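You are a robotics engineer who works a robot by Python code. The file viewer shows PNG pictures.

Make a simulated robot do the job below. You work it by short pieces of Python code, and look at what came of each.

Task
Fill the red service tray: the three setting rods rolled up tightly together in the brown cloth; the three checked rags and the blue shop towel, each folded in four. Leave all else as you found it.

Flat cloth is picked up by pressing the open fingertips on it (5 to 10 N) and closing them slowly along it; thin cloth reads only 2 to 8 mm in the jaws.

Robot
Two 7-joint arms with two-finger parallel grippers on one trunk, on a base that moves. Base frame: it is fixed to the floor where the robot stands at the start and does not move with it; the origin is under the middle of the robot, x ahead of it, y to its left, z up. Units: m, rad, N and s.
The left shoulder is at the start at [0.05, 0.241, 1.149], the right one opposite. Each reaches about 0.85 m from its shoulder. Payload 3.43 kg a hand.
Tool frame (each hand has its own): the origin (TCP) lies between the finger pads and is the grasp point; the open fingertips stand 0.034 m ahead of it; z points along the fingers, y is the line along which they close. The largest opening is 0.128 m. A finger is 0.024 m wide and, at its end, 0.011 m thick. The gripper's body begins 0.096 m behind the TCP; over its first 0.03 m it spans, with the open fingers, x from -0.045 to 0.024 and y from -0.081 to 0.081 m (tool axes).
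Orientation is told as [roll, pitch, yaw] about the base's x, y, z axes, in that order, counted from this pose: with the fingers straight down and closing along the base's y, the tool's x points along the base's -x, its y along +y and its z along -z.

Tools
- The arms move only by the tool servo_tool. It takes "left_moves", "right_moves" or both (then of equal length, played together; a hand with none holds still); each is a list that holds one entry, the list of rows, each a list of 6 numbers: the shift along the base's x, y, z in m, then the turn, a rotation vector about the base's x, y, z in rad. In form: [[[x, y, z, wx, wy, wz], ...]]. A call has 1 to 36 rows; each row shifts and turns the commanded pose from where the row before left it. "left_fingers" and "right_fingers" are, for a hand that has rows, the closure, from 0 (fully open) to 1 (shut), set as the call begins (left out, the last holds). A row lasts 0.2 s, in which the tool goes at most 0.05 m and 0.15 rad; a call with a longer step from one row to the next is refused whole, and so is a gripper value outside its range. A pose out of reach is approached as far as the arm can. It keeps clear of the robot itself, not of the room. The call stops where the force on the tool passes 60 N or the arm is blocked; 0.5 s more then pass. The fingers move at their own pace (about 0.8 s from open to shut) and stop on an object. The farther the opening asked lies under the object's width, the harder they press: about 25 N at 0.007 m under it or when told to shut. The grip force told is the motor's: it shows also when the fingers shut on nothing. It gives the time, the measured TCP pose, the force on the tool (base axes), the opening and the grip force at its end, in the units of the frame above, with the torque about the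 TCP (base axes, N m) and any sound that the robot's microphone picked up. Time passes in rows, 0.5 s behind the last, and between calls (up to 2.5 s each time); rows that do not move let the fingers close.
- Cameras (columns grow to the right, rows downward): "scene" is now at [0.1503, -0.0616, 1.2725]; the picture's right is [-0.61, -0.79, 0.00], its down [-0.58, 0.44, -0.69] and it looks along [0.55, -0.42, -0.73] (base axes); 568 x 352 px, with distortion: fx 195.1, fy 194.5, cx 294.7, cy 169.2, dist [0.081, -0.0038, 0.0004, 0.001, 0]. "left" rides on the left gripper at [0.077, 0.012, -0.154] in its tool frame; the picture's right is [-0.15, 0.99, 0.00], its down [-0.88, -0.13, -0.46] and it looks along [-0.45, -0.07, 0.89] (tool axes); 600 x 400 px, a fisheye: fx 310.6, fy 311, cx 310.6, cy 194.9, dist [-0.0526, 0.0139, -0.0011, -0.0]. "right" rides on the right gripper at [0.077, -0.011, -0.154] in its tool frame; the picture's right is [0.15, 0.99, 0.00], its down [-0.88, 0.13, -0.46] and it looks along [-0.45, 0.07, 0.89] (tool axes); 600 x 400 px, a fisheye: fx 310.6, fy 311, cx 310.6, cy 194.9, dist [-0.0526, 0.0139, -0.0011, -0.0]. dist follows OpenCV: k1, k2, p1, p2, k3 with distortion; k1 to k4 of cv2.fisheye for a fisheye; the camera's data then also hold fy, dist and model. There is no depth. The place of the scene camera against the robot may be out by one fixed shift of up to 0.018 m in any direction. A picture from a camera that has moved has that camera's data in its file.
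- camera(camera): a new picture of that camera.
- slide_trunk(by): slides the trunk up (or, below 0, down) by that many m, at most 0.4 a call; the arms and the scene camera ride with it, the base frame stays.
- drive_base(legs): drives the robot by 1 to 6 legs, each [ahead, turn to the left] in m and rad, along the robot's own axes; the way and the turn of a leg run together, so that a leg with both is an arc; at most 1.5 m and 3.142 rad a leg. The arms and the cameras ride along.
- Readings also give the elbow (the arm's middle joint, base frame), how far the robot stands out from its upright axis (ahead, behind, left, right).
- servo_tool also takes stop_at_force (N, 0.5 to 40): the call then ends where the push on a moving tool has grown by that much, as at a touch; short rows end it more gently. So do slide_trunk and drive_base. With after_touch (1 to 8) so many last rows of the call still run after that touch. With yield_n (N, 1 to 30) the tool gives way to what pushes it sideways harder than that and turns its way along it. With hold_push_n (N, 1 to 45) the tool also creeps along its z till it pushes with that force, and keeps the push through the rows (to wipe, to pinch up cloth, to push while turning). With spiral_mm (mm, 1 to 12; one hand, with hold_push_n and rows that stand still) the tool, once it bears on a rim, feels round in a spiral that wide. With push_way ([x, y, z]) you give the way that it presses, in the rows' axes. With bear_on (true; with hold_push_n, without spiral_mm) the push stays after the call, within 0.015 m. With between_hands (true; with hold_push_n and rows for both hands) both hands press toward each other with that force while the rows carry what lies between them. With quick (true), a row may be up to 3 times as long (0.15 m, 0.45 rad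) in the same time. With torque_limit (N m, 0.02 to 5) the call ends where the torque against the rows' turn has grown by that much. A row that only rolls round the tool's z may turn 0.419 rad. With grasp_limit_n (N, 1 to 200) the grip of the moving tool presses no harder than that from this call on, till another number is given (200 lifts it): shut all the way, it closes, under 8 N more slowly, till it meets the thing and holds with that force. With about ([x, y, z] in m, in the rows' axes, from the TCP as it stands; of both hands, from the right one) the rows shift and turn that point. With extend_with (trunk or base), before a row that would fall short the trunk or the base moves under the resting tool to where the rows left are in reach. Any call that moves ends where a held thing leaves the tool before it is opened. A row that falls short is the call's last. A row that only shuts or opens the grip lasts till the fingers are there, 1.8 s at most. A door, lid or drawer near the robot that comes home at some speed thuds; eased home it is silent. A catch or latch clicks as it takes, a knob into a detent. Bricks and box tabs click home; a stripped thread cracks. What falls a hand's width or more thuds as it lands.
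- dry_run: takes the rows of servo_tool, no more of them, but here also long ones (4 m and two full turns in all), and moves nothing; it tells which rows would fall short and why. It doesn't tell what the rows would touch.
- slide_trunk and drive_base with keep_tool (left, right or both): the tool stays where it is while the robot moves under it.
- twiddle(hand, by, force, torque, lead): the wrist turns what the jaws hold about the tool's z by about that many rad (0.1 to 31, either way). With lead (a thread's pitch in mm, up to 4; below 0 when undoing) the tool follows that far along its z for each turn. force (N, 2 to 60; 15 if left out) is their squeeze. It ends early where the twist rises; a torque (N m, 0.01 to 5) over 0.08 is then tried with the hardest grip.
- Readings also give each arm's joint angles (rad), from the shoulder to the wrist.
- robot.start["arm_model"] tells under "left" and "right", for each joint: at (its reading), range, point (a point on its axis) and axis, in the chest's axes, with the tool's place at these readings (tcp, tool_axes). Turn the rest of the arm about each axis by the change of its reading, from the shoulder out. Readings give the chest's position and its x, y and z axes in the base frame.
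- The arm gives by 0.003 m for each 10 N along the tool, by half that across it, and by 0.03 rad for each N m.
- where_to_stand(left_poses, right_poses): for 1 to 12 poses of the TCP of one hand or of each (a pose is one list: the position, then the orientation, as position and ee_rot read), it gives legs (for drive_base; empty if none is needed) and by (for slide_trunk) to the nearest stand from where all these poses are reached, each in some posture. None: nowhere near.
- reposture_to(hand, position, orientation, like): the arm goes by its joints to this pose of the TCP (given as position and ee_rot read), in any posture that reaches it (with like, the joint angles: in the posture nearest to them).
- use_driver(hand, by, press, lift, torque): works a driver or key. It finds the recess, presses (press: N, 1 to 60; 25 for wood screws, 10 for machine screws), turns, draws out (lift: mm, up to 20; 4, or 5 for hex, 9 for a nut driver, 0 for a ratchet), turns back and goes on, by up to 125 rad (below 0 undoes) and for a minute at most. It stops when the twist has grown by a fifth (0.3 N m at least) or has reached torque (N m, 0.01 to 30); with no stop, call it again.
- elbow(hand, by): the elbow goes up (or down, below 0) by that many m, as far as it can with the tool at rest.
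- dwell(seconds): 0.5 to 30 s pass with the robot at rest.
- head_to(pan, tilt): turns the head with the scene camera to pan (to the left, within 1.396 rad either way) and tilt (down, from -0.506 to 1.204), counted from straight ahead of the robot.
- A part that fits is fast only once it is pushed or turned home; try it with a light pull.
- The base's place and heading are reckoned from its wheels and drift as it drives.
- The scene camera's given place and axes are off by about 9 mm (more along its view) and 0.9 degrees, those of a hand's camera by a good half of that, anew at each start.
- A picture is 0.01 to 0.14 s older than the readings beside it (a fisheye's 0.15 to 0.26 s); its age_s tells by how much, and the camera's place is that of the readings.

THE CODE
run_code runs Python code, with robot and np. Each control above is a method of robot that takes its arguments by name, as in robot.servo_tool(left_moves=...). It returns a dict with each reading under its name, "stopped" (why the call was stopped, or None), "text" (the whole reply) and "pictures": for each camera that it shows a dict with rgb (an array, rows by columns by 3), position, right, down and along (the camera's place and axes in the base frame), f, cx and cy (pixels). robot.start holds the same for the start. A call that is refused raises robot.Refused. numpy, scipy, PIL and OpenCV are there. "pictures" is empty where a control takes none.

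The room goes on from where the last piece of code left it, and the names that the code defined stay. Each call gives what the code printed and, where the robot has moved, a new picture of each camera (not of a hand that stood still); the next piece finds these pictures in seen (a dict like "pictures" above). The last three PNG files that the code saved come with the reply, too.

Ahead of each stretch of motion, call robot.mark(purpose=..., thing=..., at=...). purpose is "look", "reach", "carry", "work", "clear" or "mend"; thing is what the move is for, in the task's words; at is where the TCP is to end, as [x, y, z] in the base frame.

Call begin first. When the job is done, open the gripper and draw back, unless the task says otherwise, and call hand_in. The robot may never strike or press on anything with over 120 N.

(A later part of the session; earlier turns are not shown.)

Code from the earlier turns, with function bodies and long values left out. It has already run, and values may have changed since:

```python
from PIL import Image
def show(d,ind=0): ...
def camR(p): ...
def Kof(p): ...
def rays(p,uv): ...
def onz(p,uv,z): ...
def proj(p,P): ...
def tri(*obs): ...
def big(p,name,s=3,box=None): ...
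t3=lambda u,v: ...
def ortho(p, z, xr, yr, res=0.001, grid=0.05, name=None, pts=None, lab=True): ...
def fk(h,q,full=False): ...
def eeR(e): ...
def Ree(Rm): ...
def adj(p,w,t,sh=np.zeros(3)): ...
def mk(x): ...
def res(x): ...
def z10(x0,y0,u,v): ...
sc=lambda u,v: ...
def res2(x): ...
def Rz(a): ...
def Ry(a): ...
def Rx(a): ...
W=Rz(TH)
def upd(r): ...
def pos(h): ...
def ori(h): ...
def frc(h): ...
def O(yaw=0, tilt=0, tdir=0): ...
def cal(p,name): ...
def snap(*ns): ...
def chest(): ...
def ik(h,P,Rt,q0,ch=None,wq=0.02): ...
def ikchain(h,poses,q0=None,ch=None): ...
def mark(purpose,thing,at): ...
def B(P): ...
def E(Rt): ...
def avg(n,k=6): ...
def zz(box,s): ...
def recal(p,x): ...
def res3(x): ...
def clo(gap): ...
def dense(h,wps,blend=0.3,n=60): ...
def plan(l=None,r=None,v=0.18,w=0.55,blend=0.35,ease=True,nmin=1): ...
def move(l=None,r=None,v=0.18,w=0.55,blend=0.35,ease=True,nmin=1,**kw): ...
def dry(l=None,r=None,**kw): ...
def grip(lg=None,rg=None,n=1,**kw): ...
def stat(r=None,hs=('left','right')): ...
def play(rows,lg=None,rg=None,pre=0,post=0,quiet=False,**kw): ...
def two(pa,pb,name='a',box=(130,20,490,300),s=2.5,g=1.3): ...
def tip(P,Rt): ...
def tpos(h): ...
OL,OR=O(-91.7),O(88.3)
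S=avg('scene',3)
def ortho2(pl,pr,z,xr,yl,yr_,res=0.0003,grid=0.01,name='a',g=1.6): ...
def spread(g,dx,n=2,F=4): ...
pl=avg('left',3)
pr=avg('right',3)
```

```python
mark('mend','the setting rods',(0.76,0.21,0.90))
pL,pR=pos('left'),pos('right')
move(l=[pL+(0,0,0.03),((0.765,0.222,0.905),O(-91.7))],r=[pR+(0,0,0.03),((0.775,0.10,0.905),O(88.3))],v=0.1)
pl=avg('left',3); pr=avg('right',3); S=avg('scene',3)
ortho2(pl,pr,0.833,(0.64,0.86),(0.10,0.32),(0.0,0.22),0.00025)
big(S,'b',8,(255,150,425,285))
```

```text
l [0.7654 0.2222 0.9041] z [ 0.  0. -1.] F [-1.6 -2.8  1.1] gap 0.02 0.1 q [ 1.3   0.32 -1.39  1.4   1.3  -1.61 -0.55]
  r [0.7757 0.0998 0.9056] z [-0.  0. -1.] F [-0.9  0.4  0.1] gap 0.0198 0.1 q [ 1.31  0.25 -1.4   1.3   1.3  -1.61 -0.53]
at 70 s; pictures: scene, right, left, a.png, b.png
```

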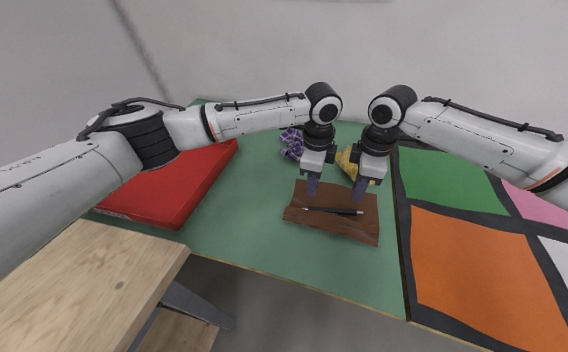

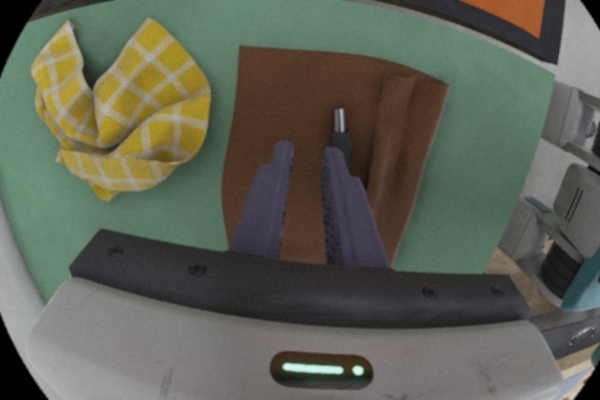

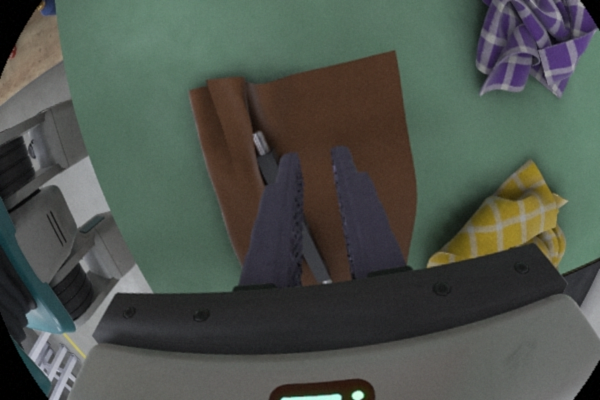

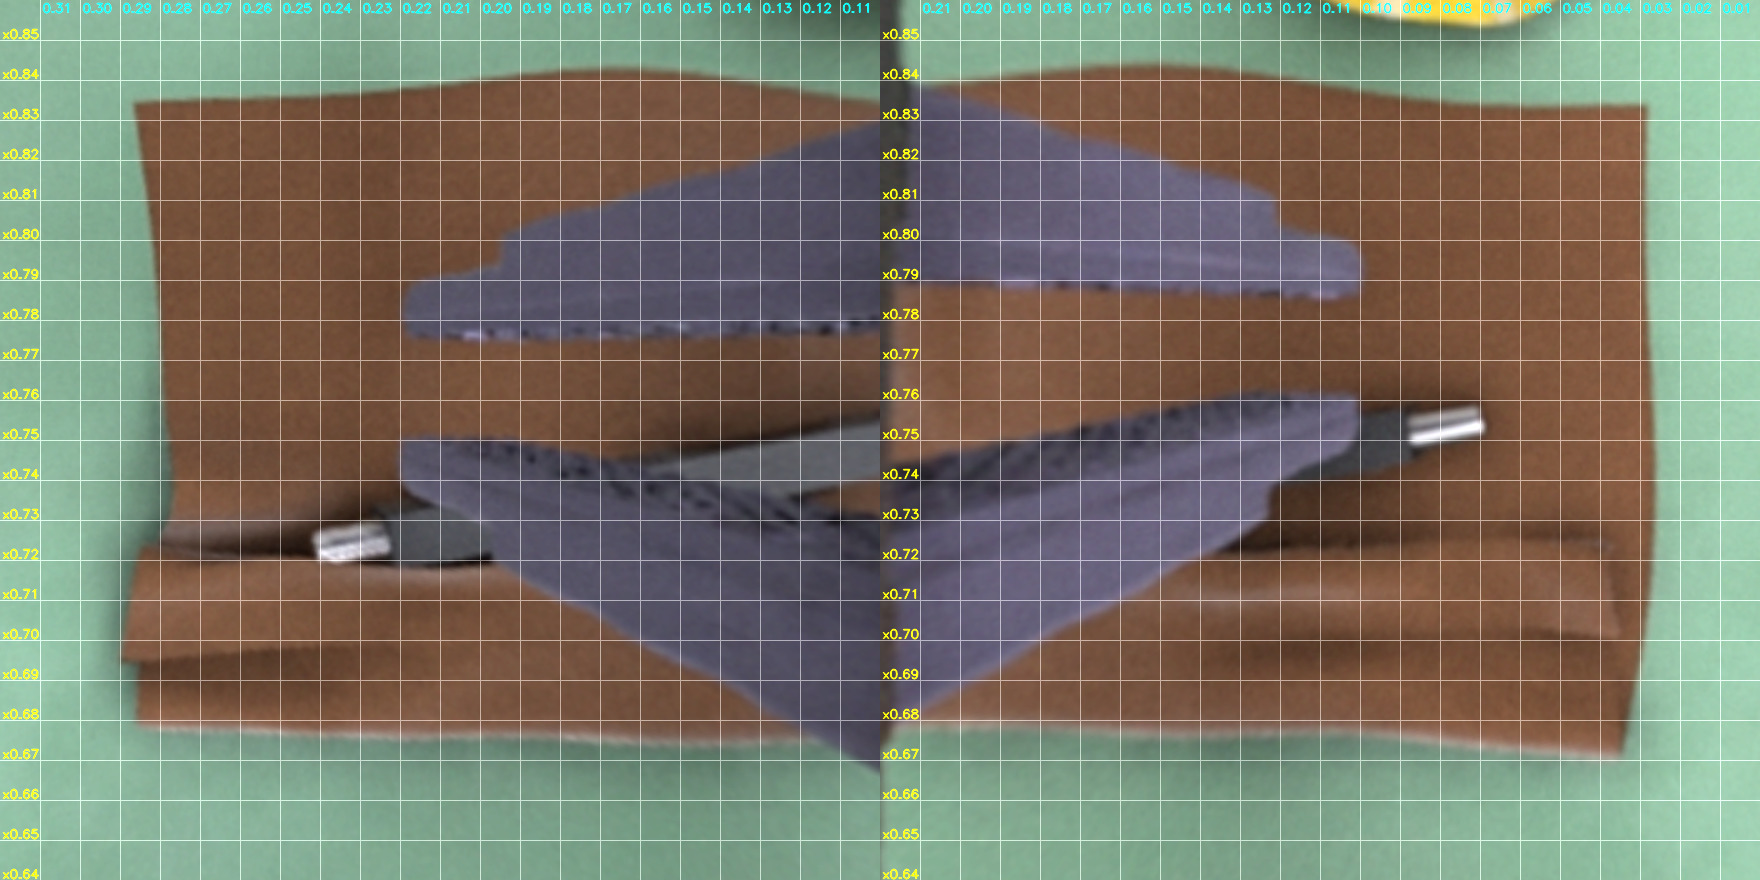

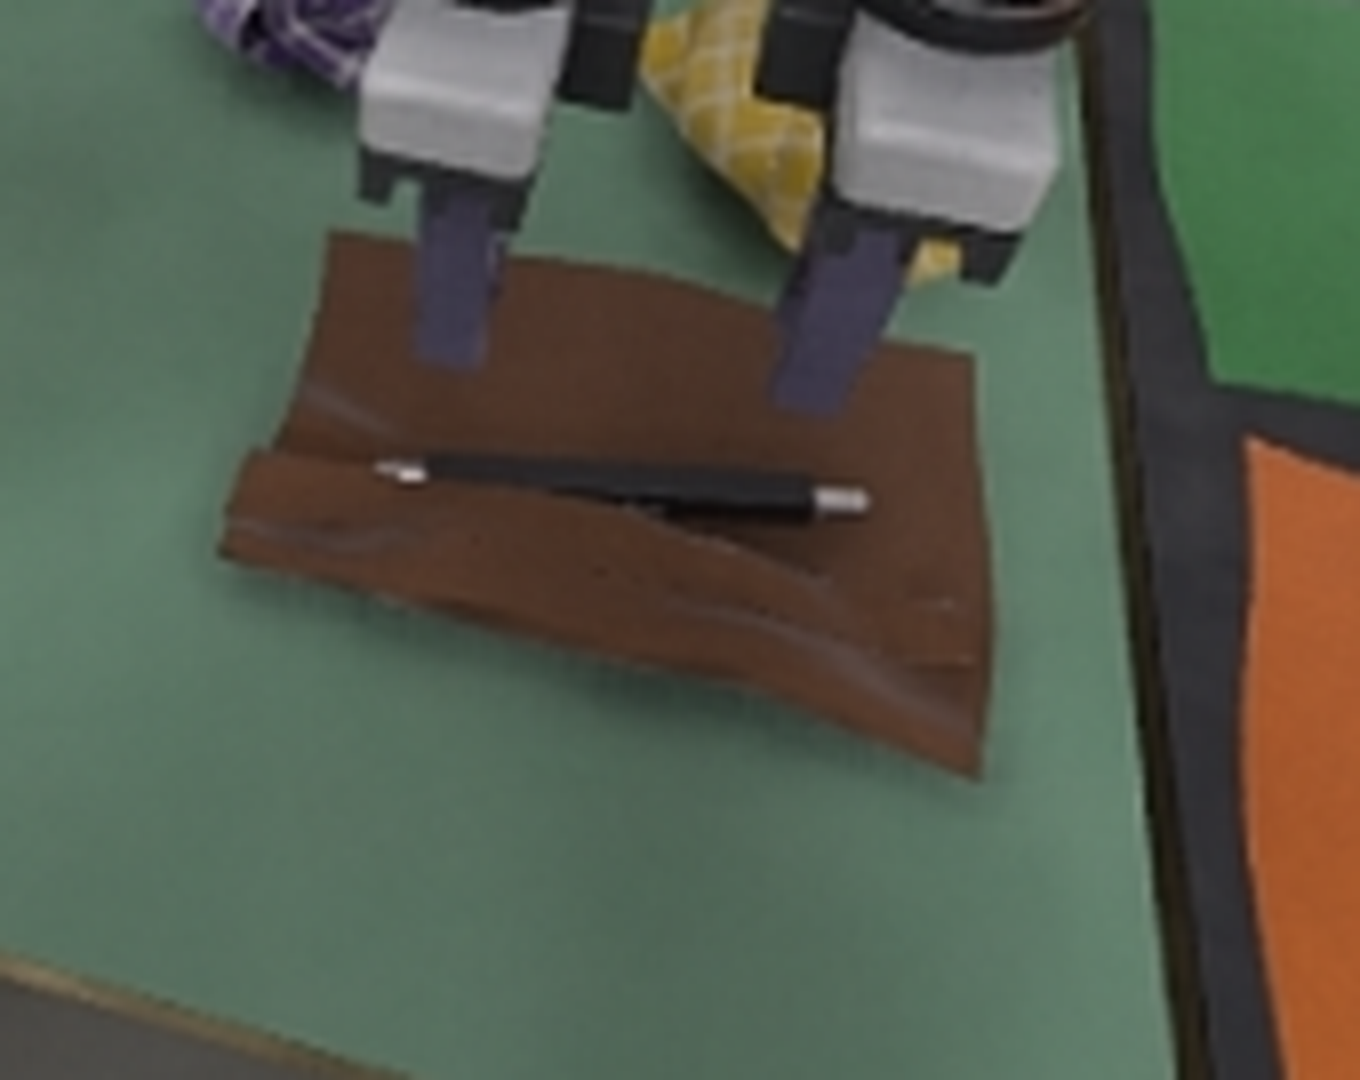

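```python
mark('mend','the setting rods',(0.735,0.215,0.858))
Lp=[tip((0.768,0.214,0.85),OL),tip((0.768,0.214,0.8245),OL),tip((0.762,0.214,0.8245),OL),tip((0.735,0.214,0.8245),OL)]
Rp=[tip((0.788,0.105,0.85),OR),tip((0.788,0.105,0.8245),OR),tip((0.759,0.105,0.8245),OR),tip((0.732,0.105,0.8245),OR)]
move(l=Lp[:2],r=Rp[:2],v=0.06,blend=0.3)
move(l=Lp[2:],r=Rp[2:],v=0.03,blend=0.2)
pl=avg('left',3); pr=avg('right',3); S=avg('scene',3)
ortho2(pl,pr,0.833,(0.64,0.86),(0.10,0.32),(0.0,0.22),0.00025)
big(S,'b',8,(255,150,425,285))
```

```text
l [0.7673 0.2138 0.8585] z [ 0.  0. -1.] F [-1.1 -1.3  0.5] gap 0.02 0.1 q [ 1.23  0.28 -1.43  1.32  1.24 -1.54 -0.57]
  r [0.7878 0.1055 0.8582] z [ 0. -0. -1.] F [-0.9  0.9  0.6] gap 0.0198 0.1 q [ 1.25  0.19 -1.43  1.17  1.24 -1.52 -0.58]
  l [0.7358 0.2141 0.858 ] z [-0.  0. -1.] F [ 2.7 -0.8  2. ] gap 0.0198 0.0 q [ 1.22  0.33 -1.45  1.47  1.25 -1.54 -0.47]
  r [0.7321 0.1049 0.8585] z [ 0. -0. -1.] F [0.5 0.  0.2] gap 0.0196 0.0 q [ 1.22  0.3  -1.46  1.47  1.23 -1.54 -0.39]
at 75 s; pictures: scene, right, left, a.png, b.png
```

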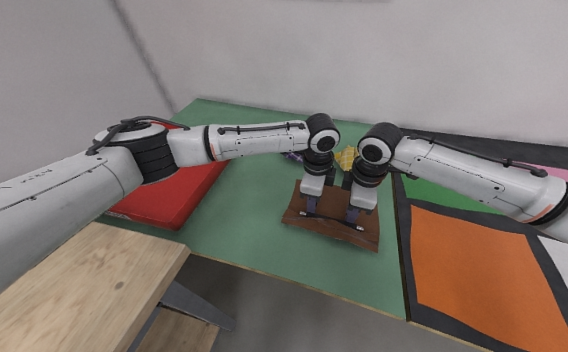

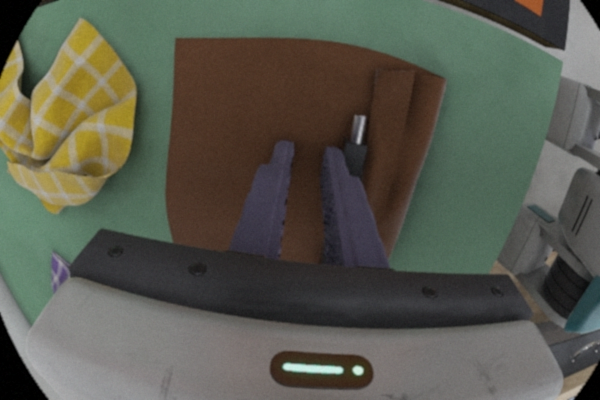

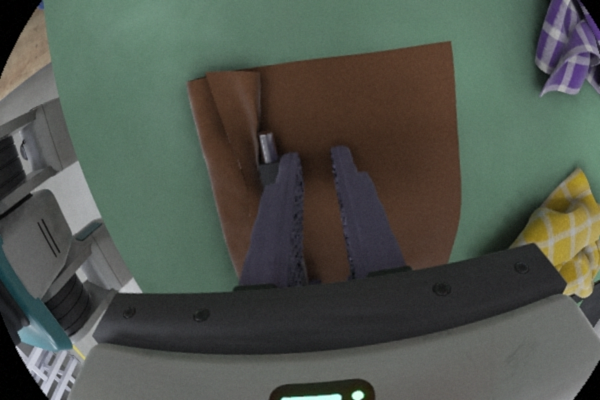

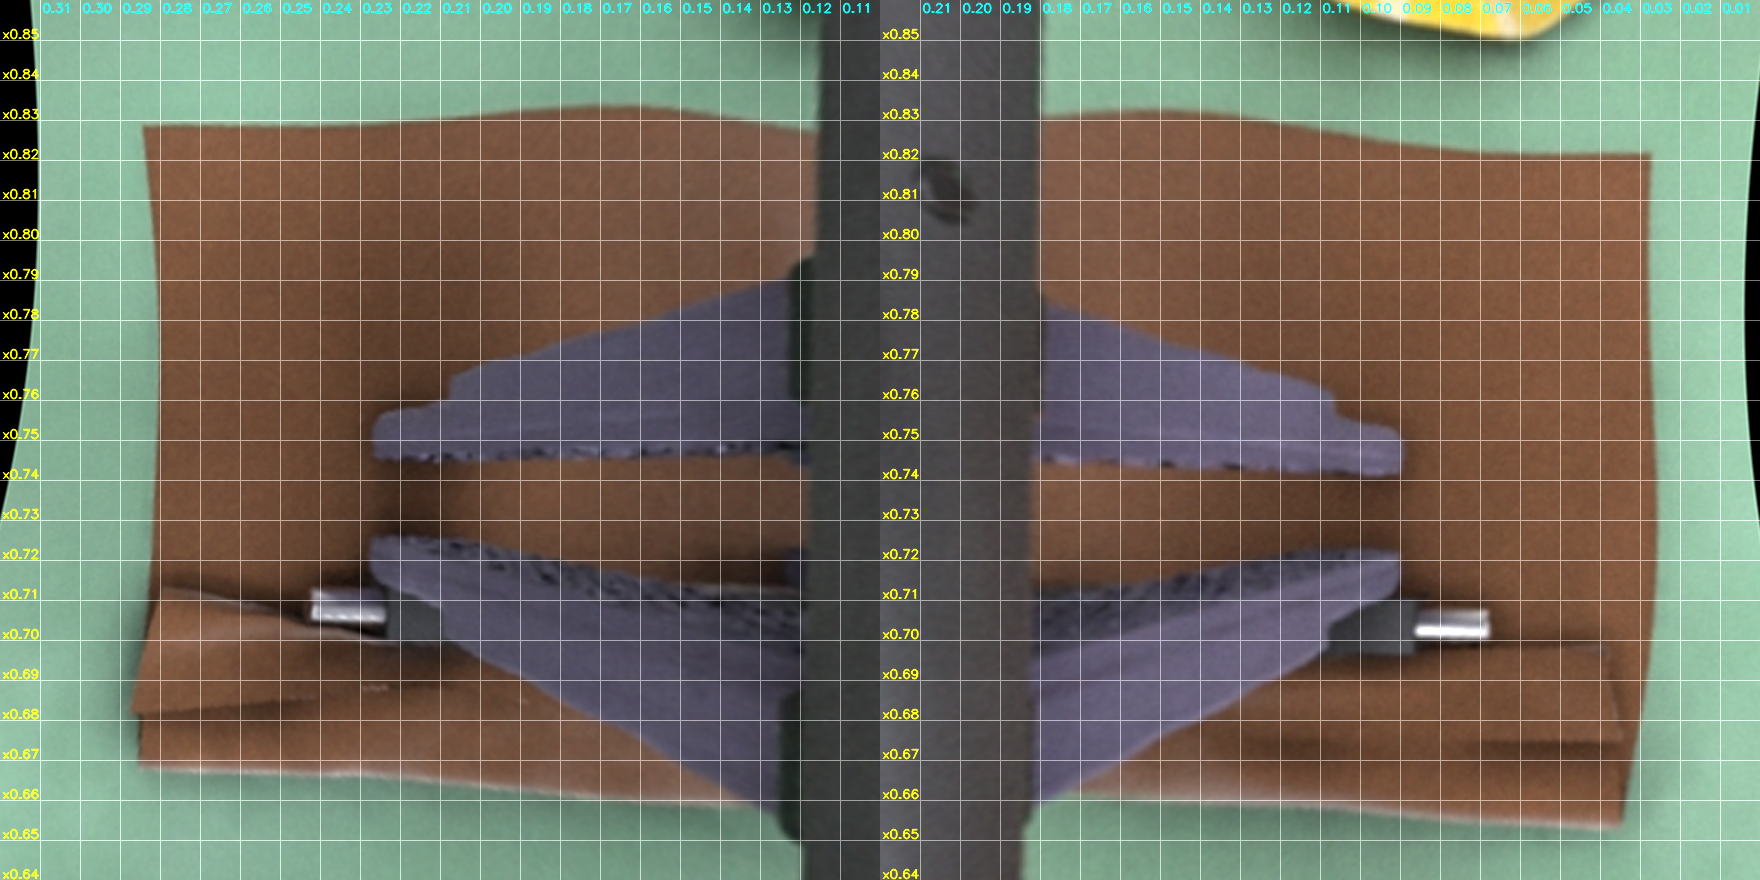

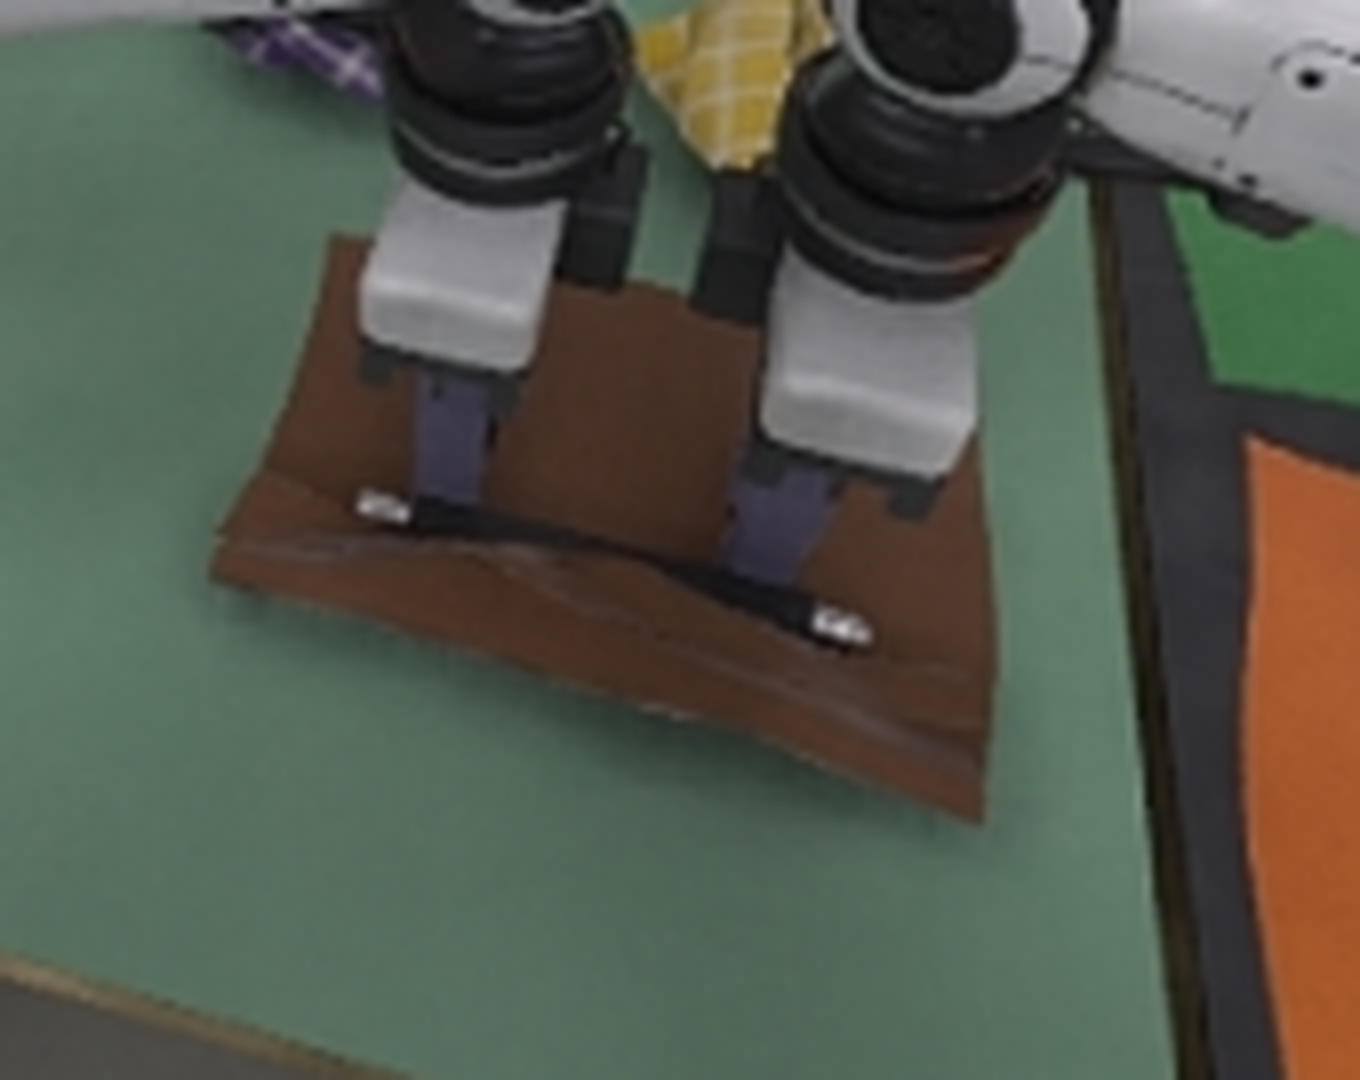

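```python
PLa,PRa,Sa=pl,pr,S
mark('mend','the hem of the brown cloth',(0.695,0.268,0.885))
Lp=[tip((0.738,0.216,0.856),OL),tip((0.695,0.268,0.856),OL)]
Rp=[tip((0.735,0.103,0.856),OR),tip((0.688,0.054,0.856),OR)]
move(l=Lp,r=Rp,v=0.09,blend=0.3)
grip(lg=0.046,rg=0.046)
pl=avg('left',4); pr=avg('right',4); S=avg('scene',3)
def crop(p,box,s,g=1.7): return np.clip(np.array(Image.fromarray(p['rgb']).crop(box).resize((int((box[2]-box[0])*s),int((box[3]-box[1])*s)),Image.BICUBIC))*g,0,255).astype(np.uint8)
Image.fromarray(np.hstack([crop(pl,(230,70,410,290),5),crop(pr,(220,70,400,290),5)])).save('a.png')
Image.fromarray(np.hstack([crop(PLa,(170,50,290,200),7),crop(PRa,(340,50,460,200),7)])).save('b.png')
big(S,'c',10,(265,185,395,270))
```

```text
l [0.6945 0.2677 0.8903] z [ 0.  0. -1.] F [ 0.9 -1.9  0.2] gap 0.02 0.1 q [ 1.22  0.55 -1.4   1.78  1.28 -1.61 -0.39]
  r [0.6877 0.0544 0.8901] z [-0.    0.01 -1.  ] F [-1.   0.8  0.6] gap 0.0198 0.1 q [ 1.22  0.51 -1.41  1.78  1.28 -1.61 -0.32]
  l [0.6945 0.2677 0.8902] z [ 0.  0. -1.] F [ 1.4 -1.8  0.7] gap 0.046 0.1 q [ 1.22  0.55 -1.4   1.78  1.28 -1.61 -0.39]
  r [0.6878 0.0541 0.8901] z [-0.    0.01 -1.  ] F [-1.3  0.4  0.6] gap 0.0458 0.1 q [ 1.22  0.51 -1.41  1.78  1.28 -1.61 -0.32]
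at 77 s; pictures: scene, right, left, a.png, b.png, c.png
```

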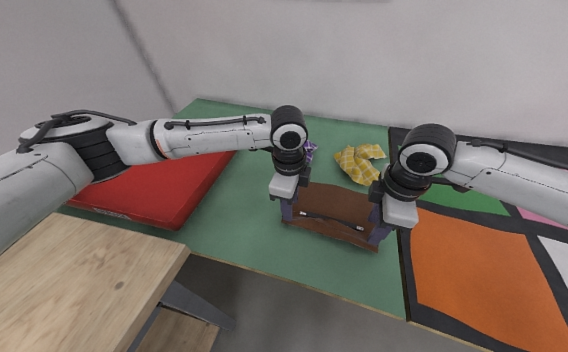

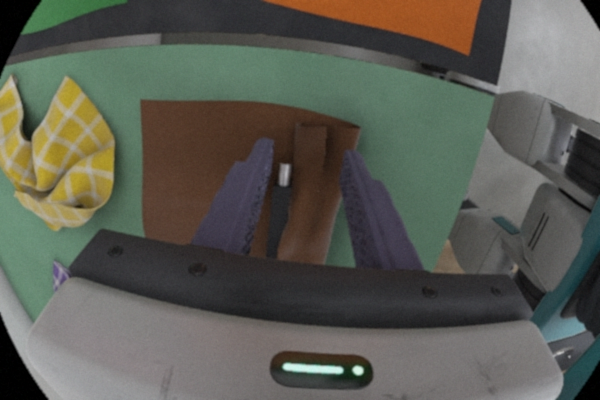

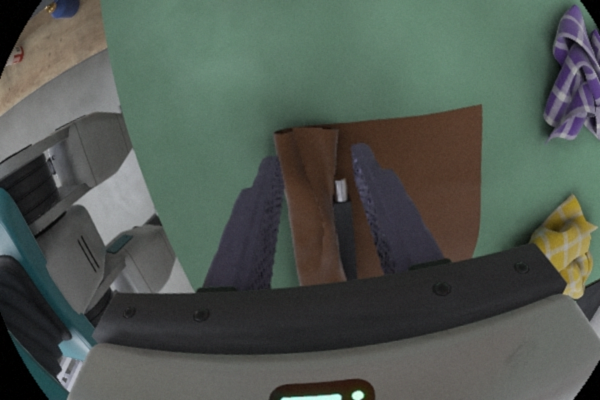

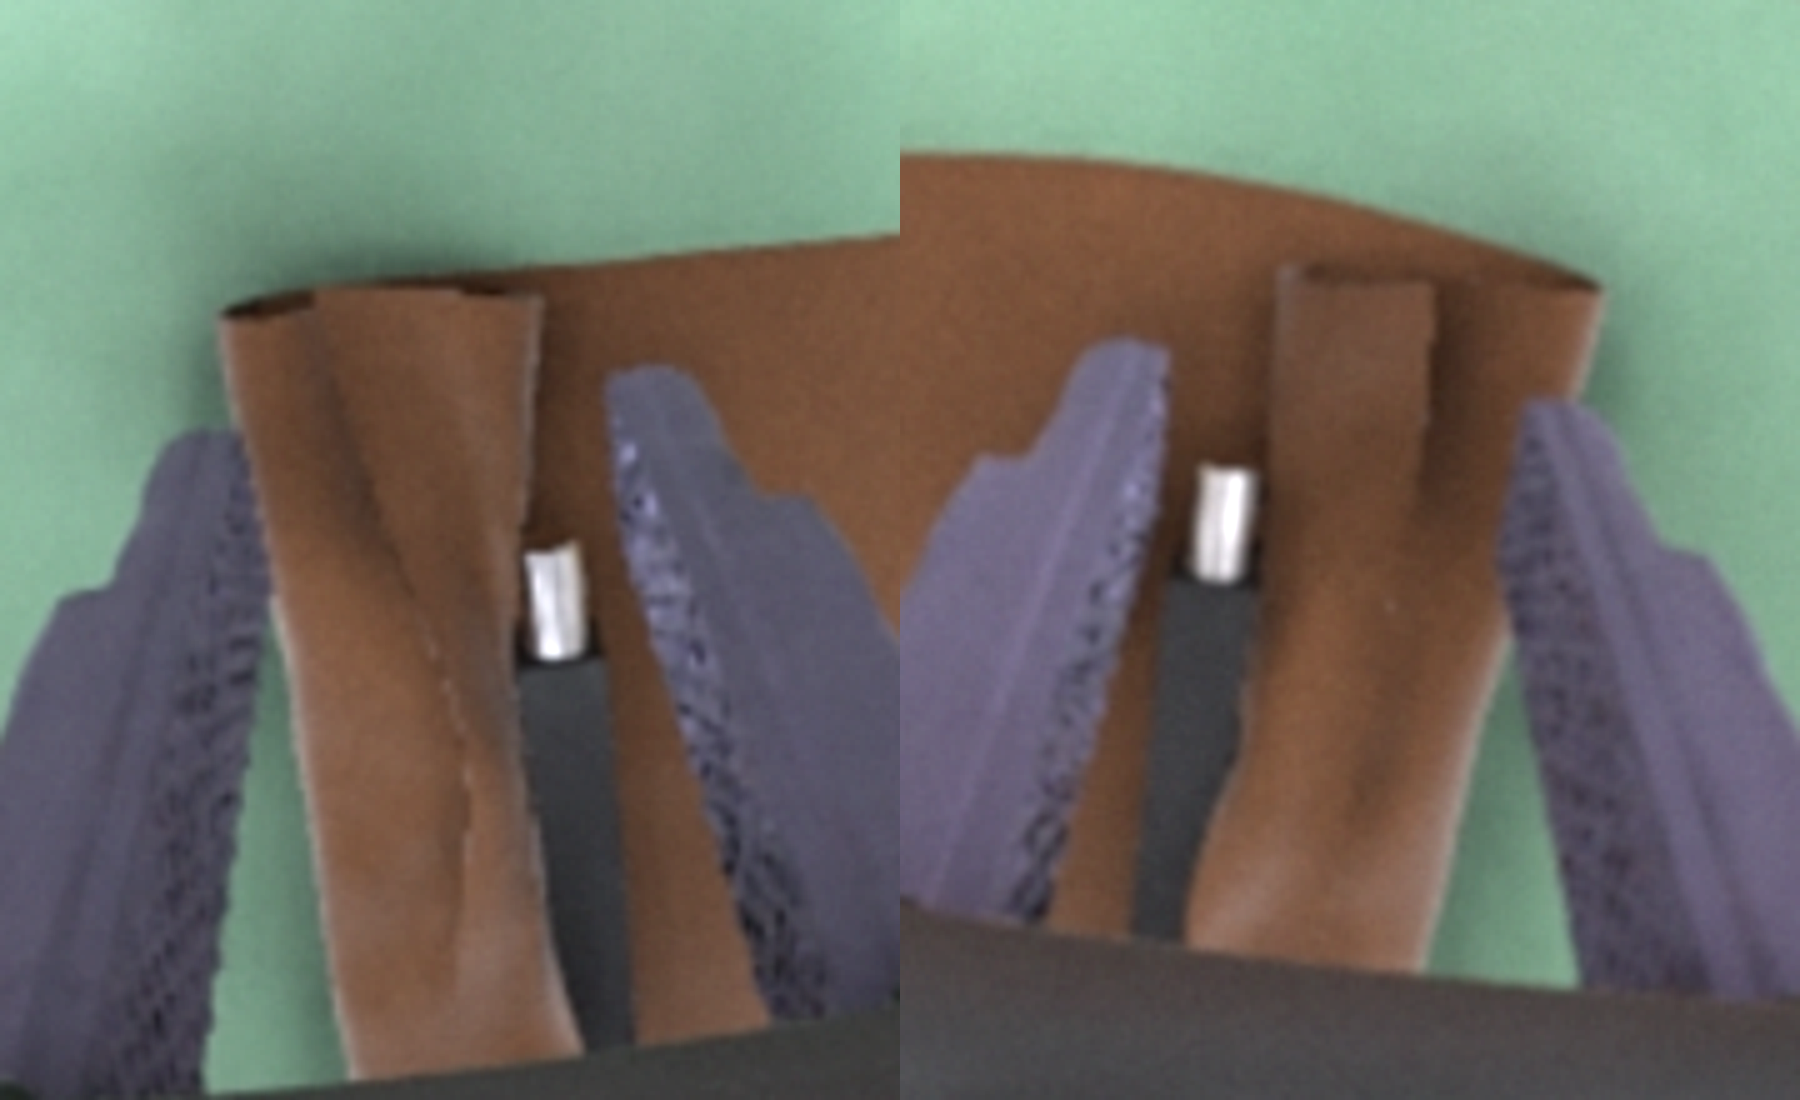

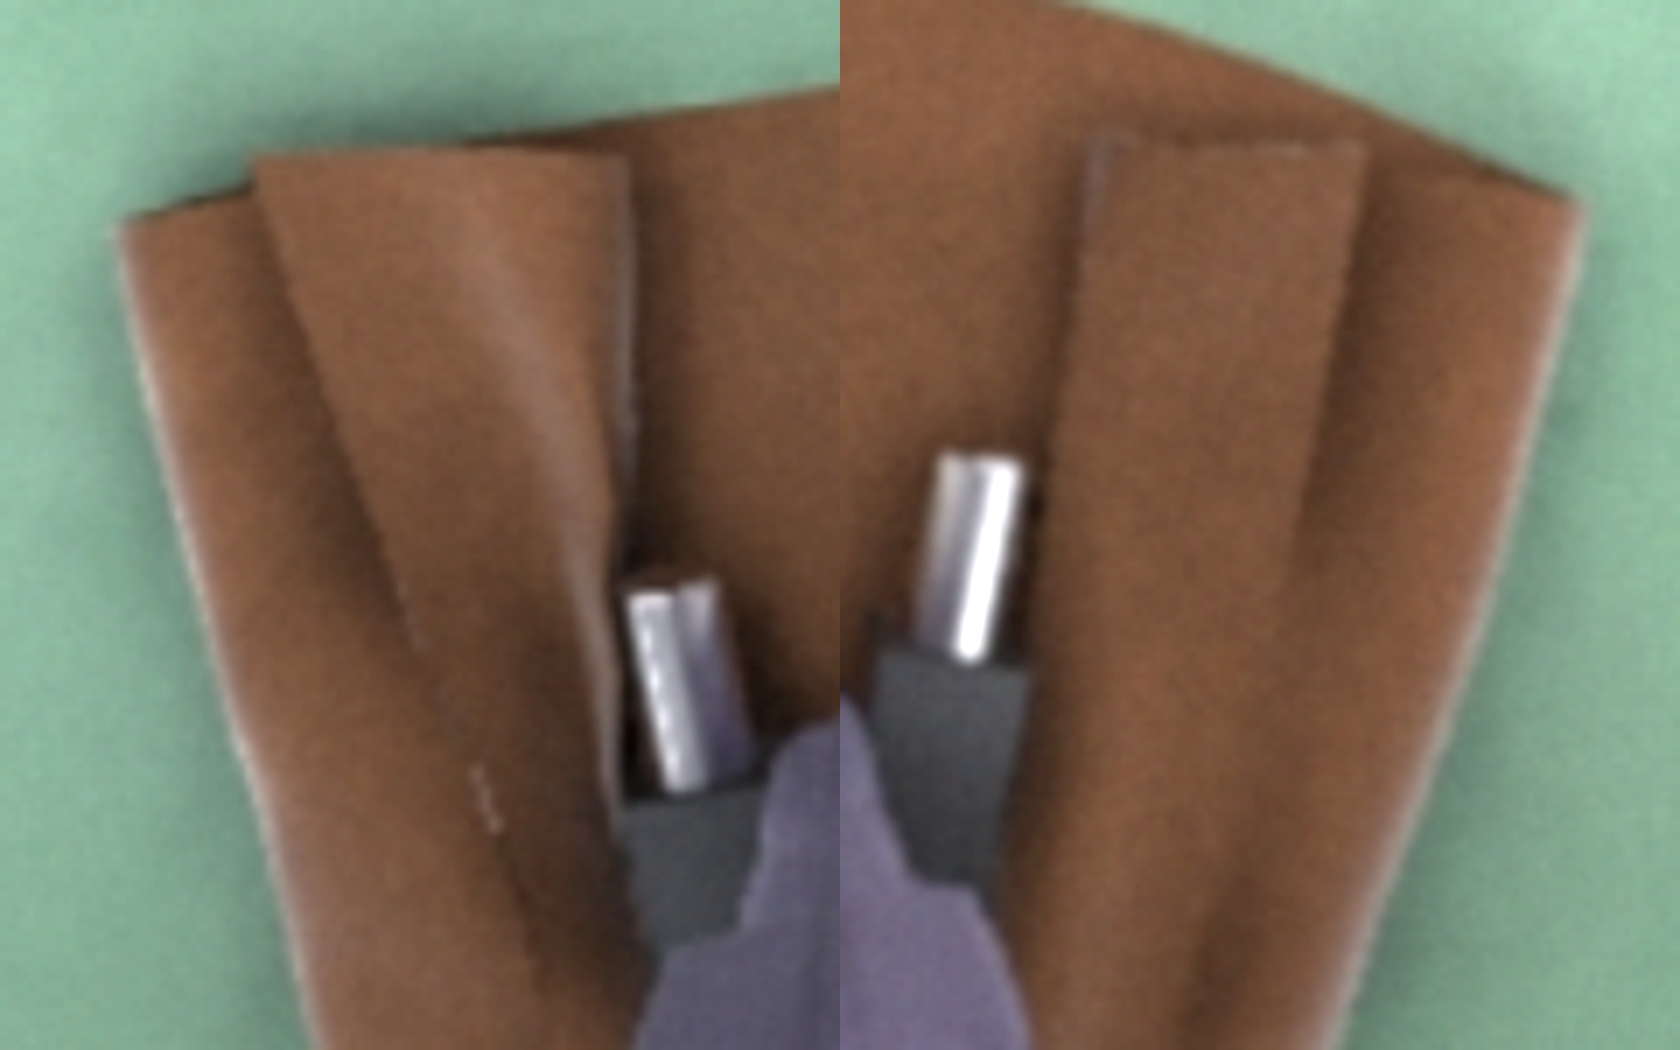

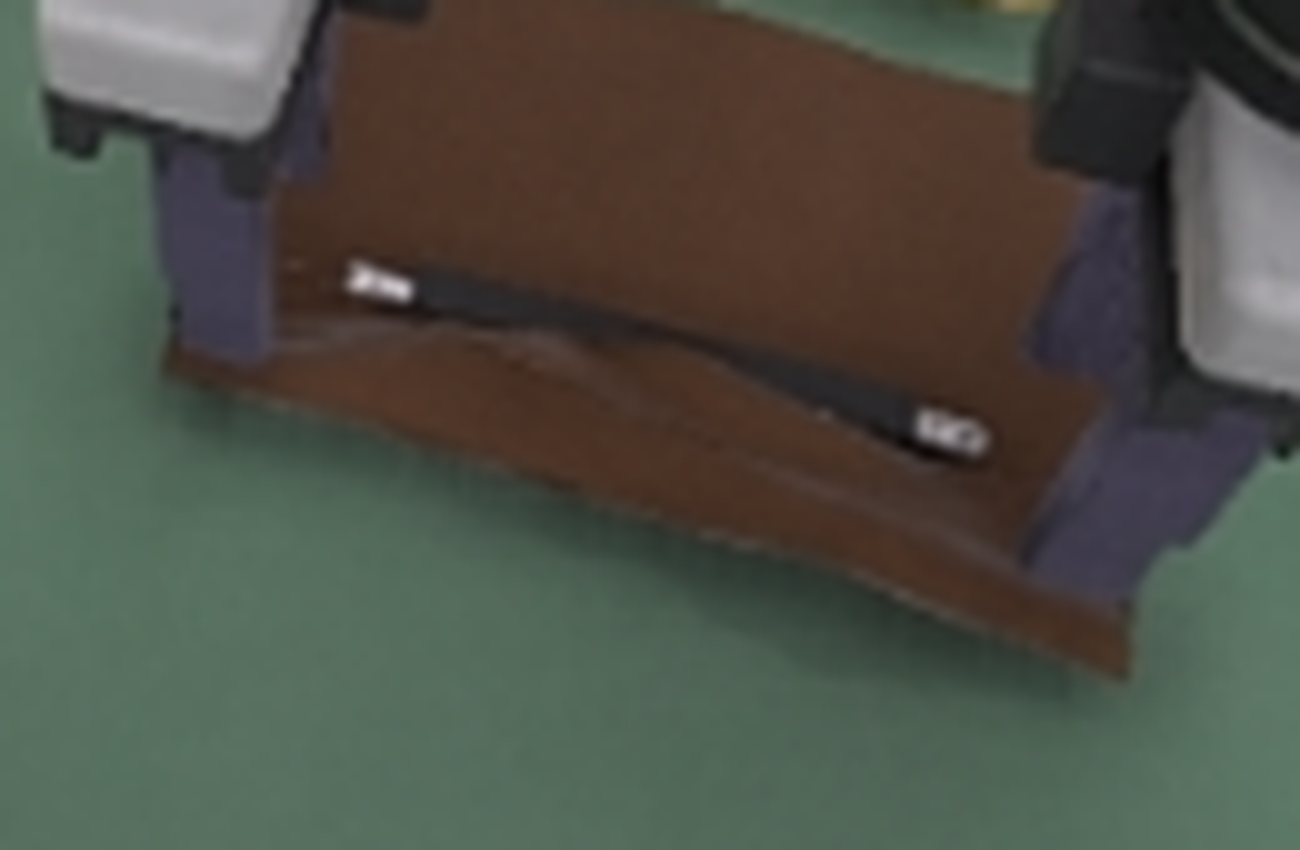

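```python
f1=zz((230,70),5); f2=zz((220-180,70),5); g1=zz((170,50),7); g2=zz((340-120,50),7)
for n,a,b in[('hem corner',(314,291),(248,160)),('fold',(541,298),(625,160)),('rear',(222,318),(116,226)),('rod',(552,545),(675,588))]: print('L',n,tri((pl,f1(*a)),(PLa,g1(*b))))
for n,a,b in[('hem corner',(1433,286),(1366,148)),('fold',(1283,266),(1092,138)),('rear',(1603,290),(1584,208)),('rod',(1228,467),(982,456))]: print('R',n,tri((pr,f2(*a)),(PRa,g2(*b))))
ortho2(pl,pr,0.830,(0.64,0.74),(0.16,0.30),(0.02,0.16),0.00016)
```

```text
L hem corner (array([0.6813, 0.2875, 0.8313]), [0.0003, 0.0003])
L fold (array([0.7125, 0.2793, 0.8263]), [0.0006, 0.0006])
L rear (array([0.6672, 0.2854, 0.8294]), [0.0005, 0.0005])
L rod (array([0.7087, 0.241 , 0.8279]), [0.0003, 0.0003])
R hem corner (array([0.6765, 0.0345, 0.8375]), [0.0002, 0.0002])
R fold (array([0.6973, 0.0385, 0.8223]), [0.0007, 0.0007])
R rear (array([0.6501, 0.0351, 0.8252]), [0.0005, 0.0005])
R rod (array([0.7028, 0.0692, 0.8265]), [0.0002, 0.0002])
at 77 s; pictures: a.png
```

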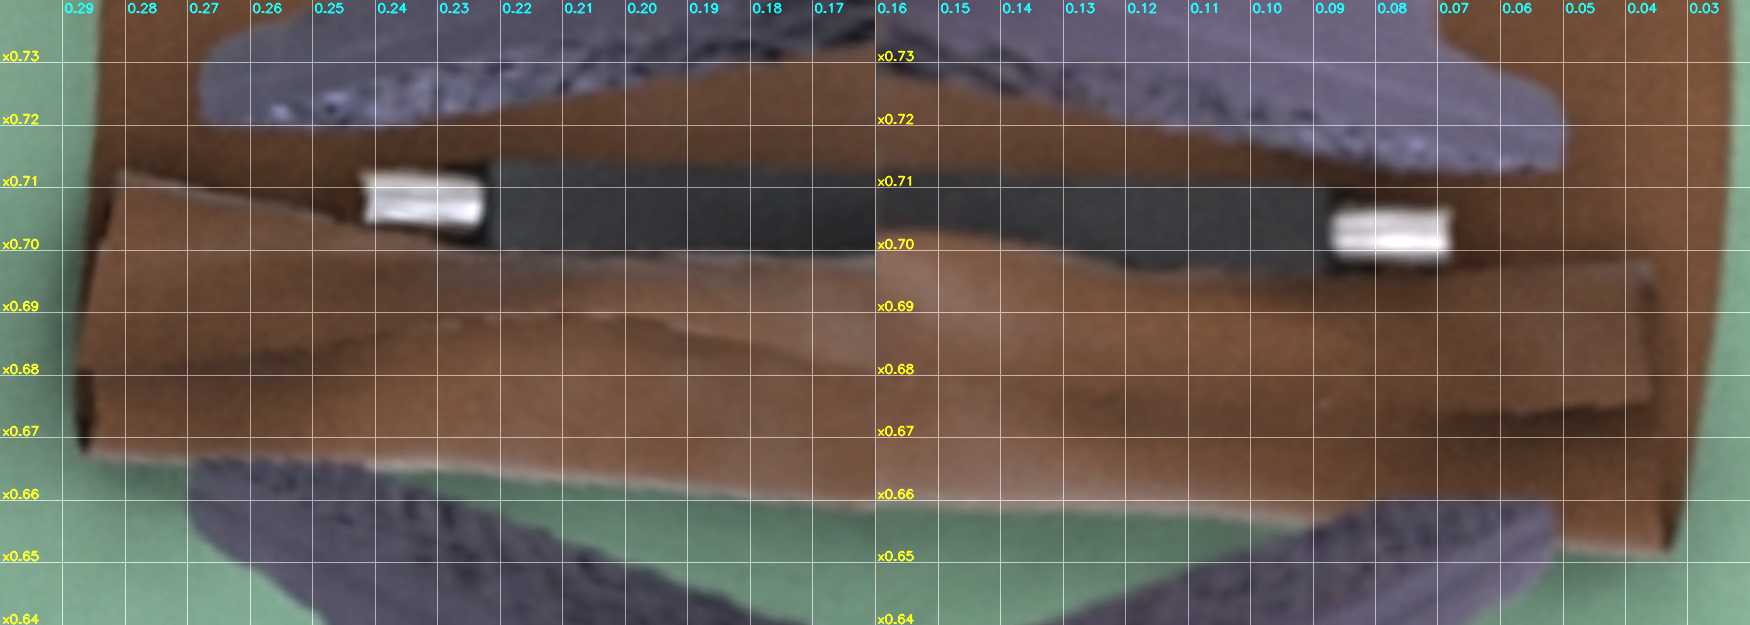

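```python
Lp=[tip((0.697,0.269,0.8255),OL),tip((0.721,0.269,0.8255),OL)]
Rp=[tip((0.690,0.051,0.8255),OR),tip((0.713,0.051,0.8255),OR)]
mark('mend','the hem of the brown cloth',Lp[-1][0])
move(l=Lp,r=Rp,v=0.04,blend=0.12)
pl=avg('left',4); pr=avg('right',4); S=avg('scene',3)
Image.fromarray(np.hstack([crop(pl,(210,70,390,290),4),crop(pr,(230,70,410,290),4)])).save('a.png')
big(S,'c',10,(265,185,395,270))
```

```text
l [0.7208 0.2694 0.859 ] z [ 0.  0. -1.] F [-2.4  0.2  1.1] gap 0.046 0.0 q [ 1.19  0.51 -1.42  1.64  1.24 -1.55 -0.49]
  r [0.7128 0.0507 0.8592] z [-0.  0. -1.] F [-0.9  0.6  0.3] gap 0.0458 0.0 q [ 1.2   0.48 -1.45  1.64  1.25 -1.54 -0.4 ]
at 79 s; pictures: scene, right, left, a.png, c.png
```

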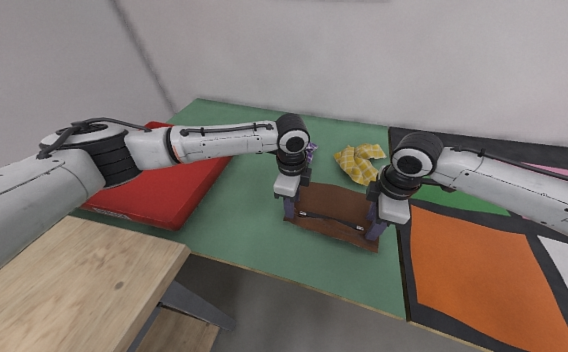

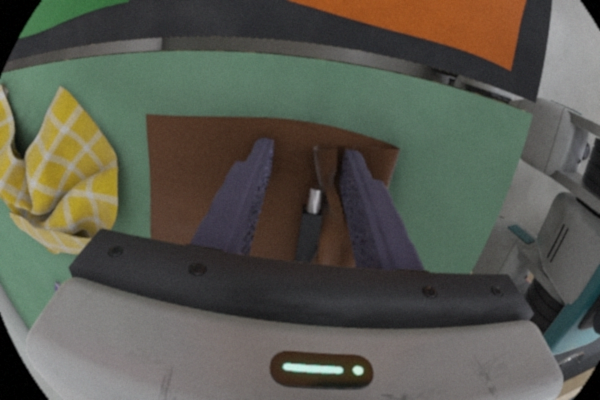

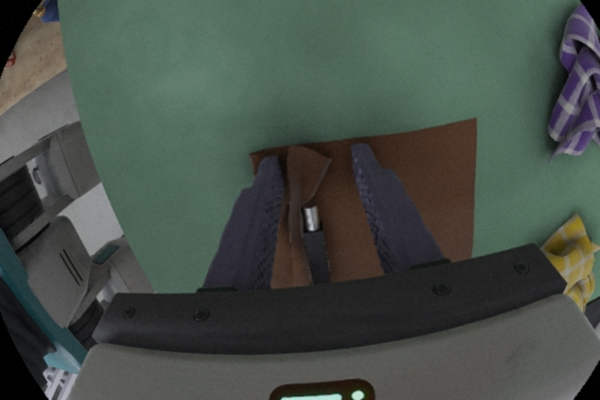

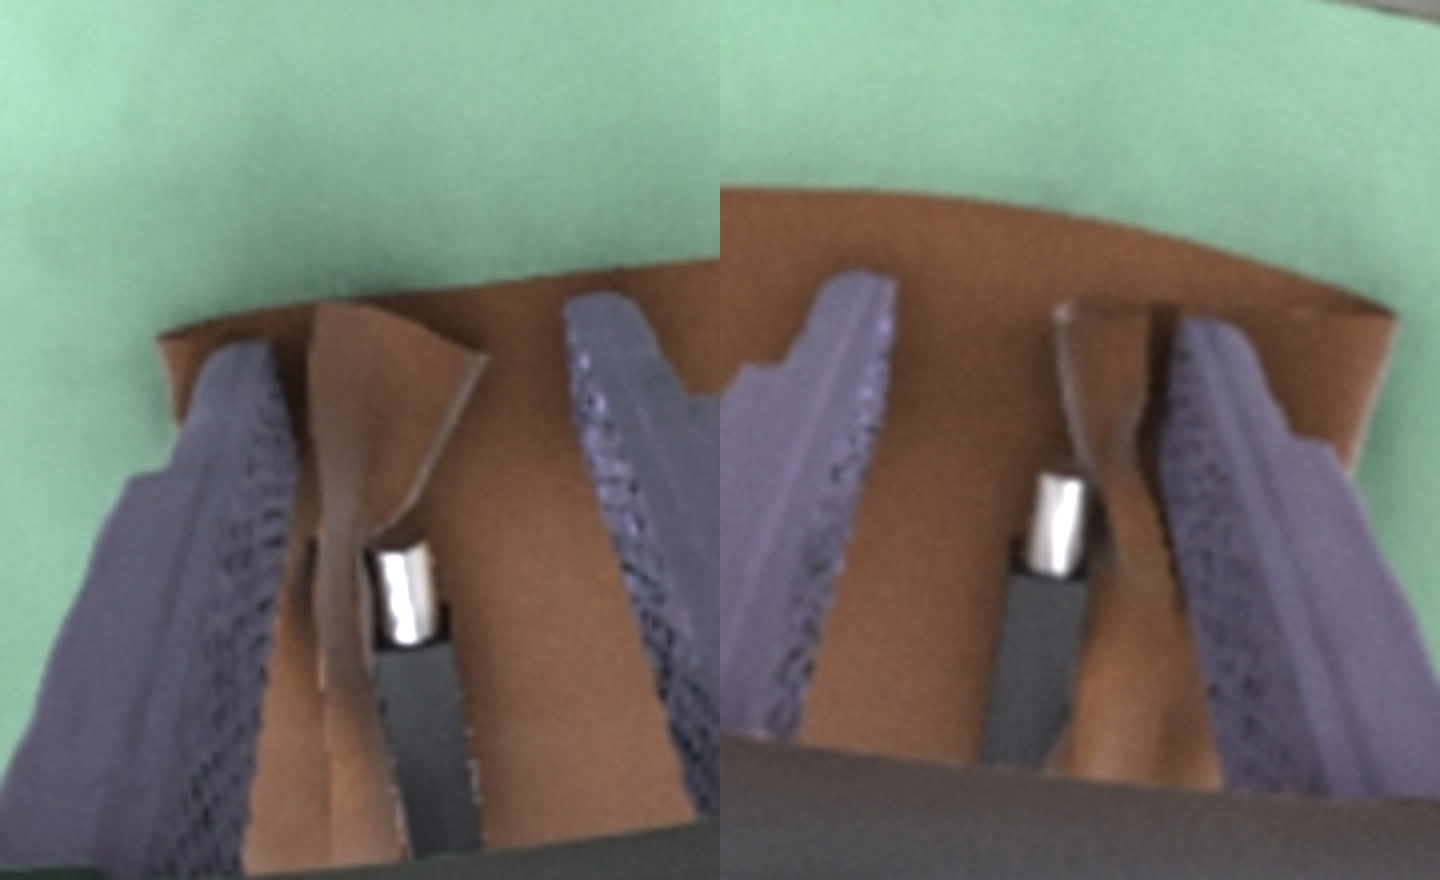

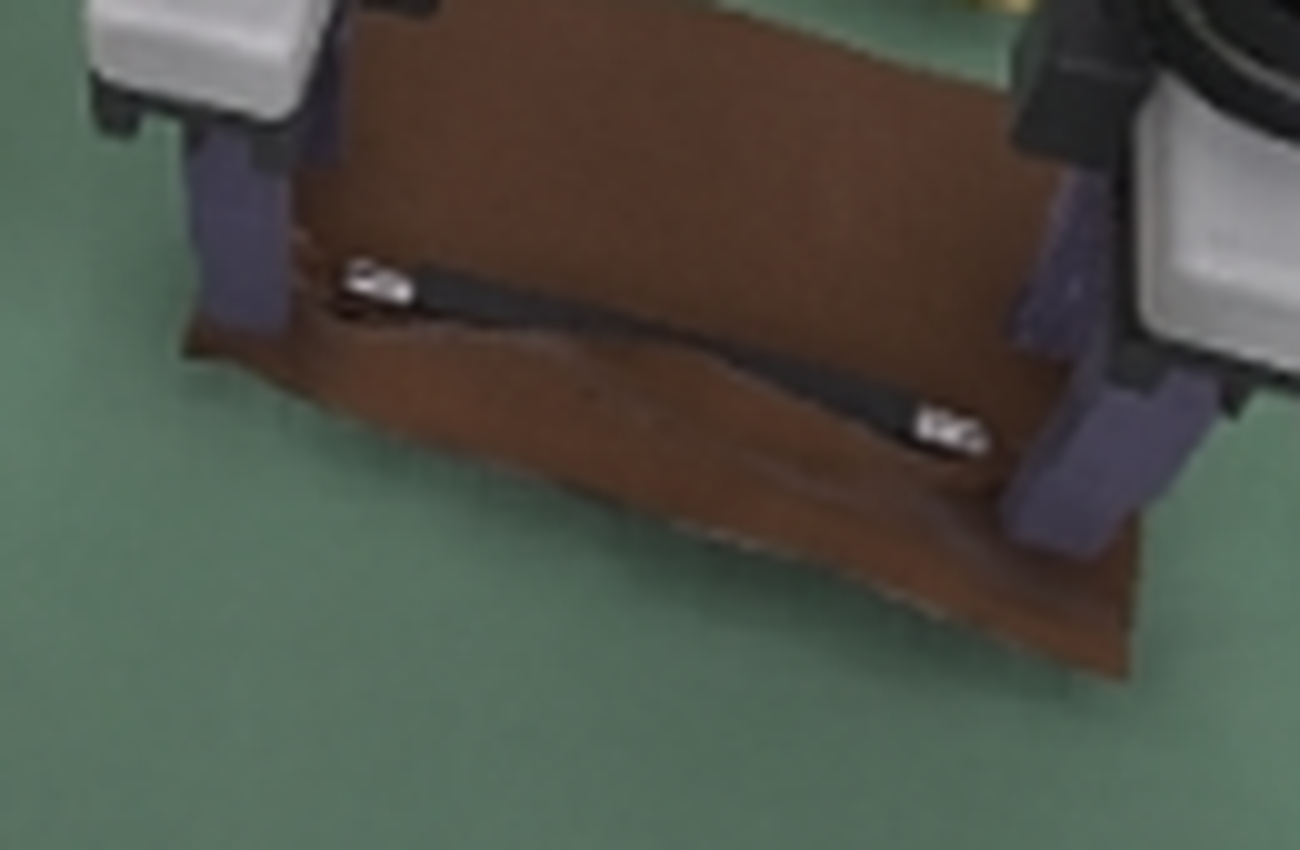

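```python
move(l=[tip((0.716,0.269,0.8245),OL)],r=[tip((0.706,0.051,0.8245),OR)],v=0.01,ease=False,lg=0,rg=0,grasp_limit_n=7,post=10)
pl=avg('left',4); pr=avg('right',4); S=avg('scene',3)
Image.fromarray(np.hstack([crop(pl,(210,70,390,290),4),crop(pr,(230,70,410,290),4)])).save('a.png')
big(S,'c',10,(265,185,395,270))
```

```text
l [0.7165 0.2687 0.8587] z [-0.01 -0.   -1.  ] F [ 1.7 -0.4 -0.5] gap 0.0023 25.1 q [ 1.18  0.52 -1.42  1.65  1.24 -1.55 -0.48]
  r [0.7061 0.0506 0.859 ] z [ 0.01 -0.   -1.  ] F [-0.5  1.7  0. ] gap 0.0053 5.5 q [ 1.2   0.49 -1.45  1.68  1.23 -1.54 -0.37]
at 82 s; pictures: scene, right, left, a.png, c.png
```

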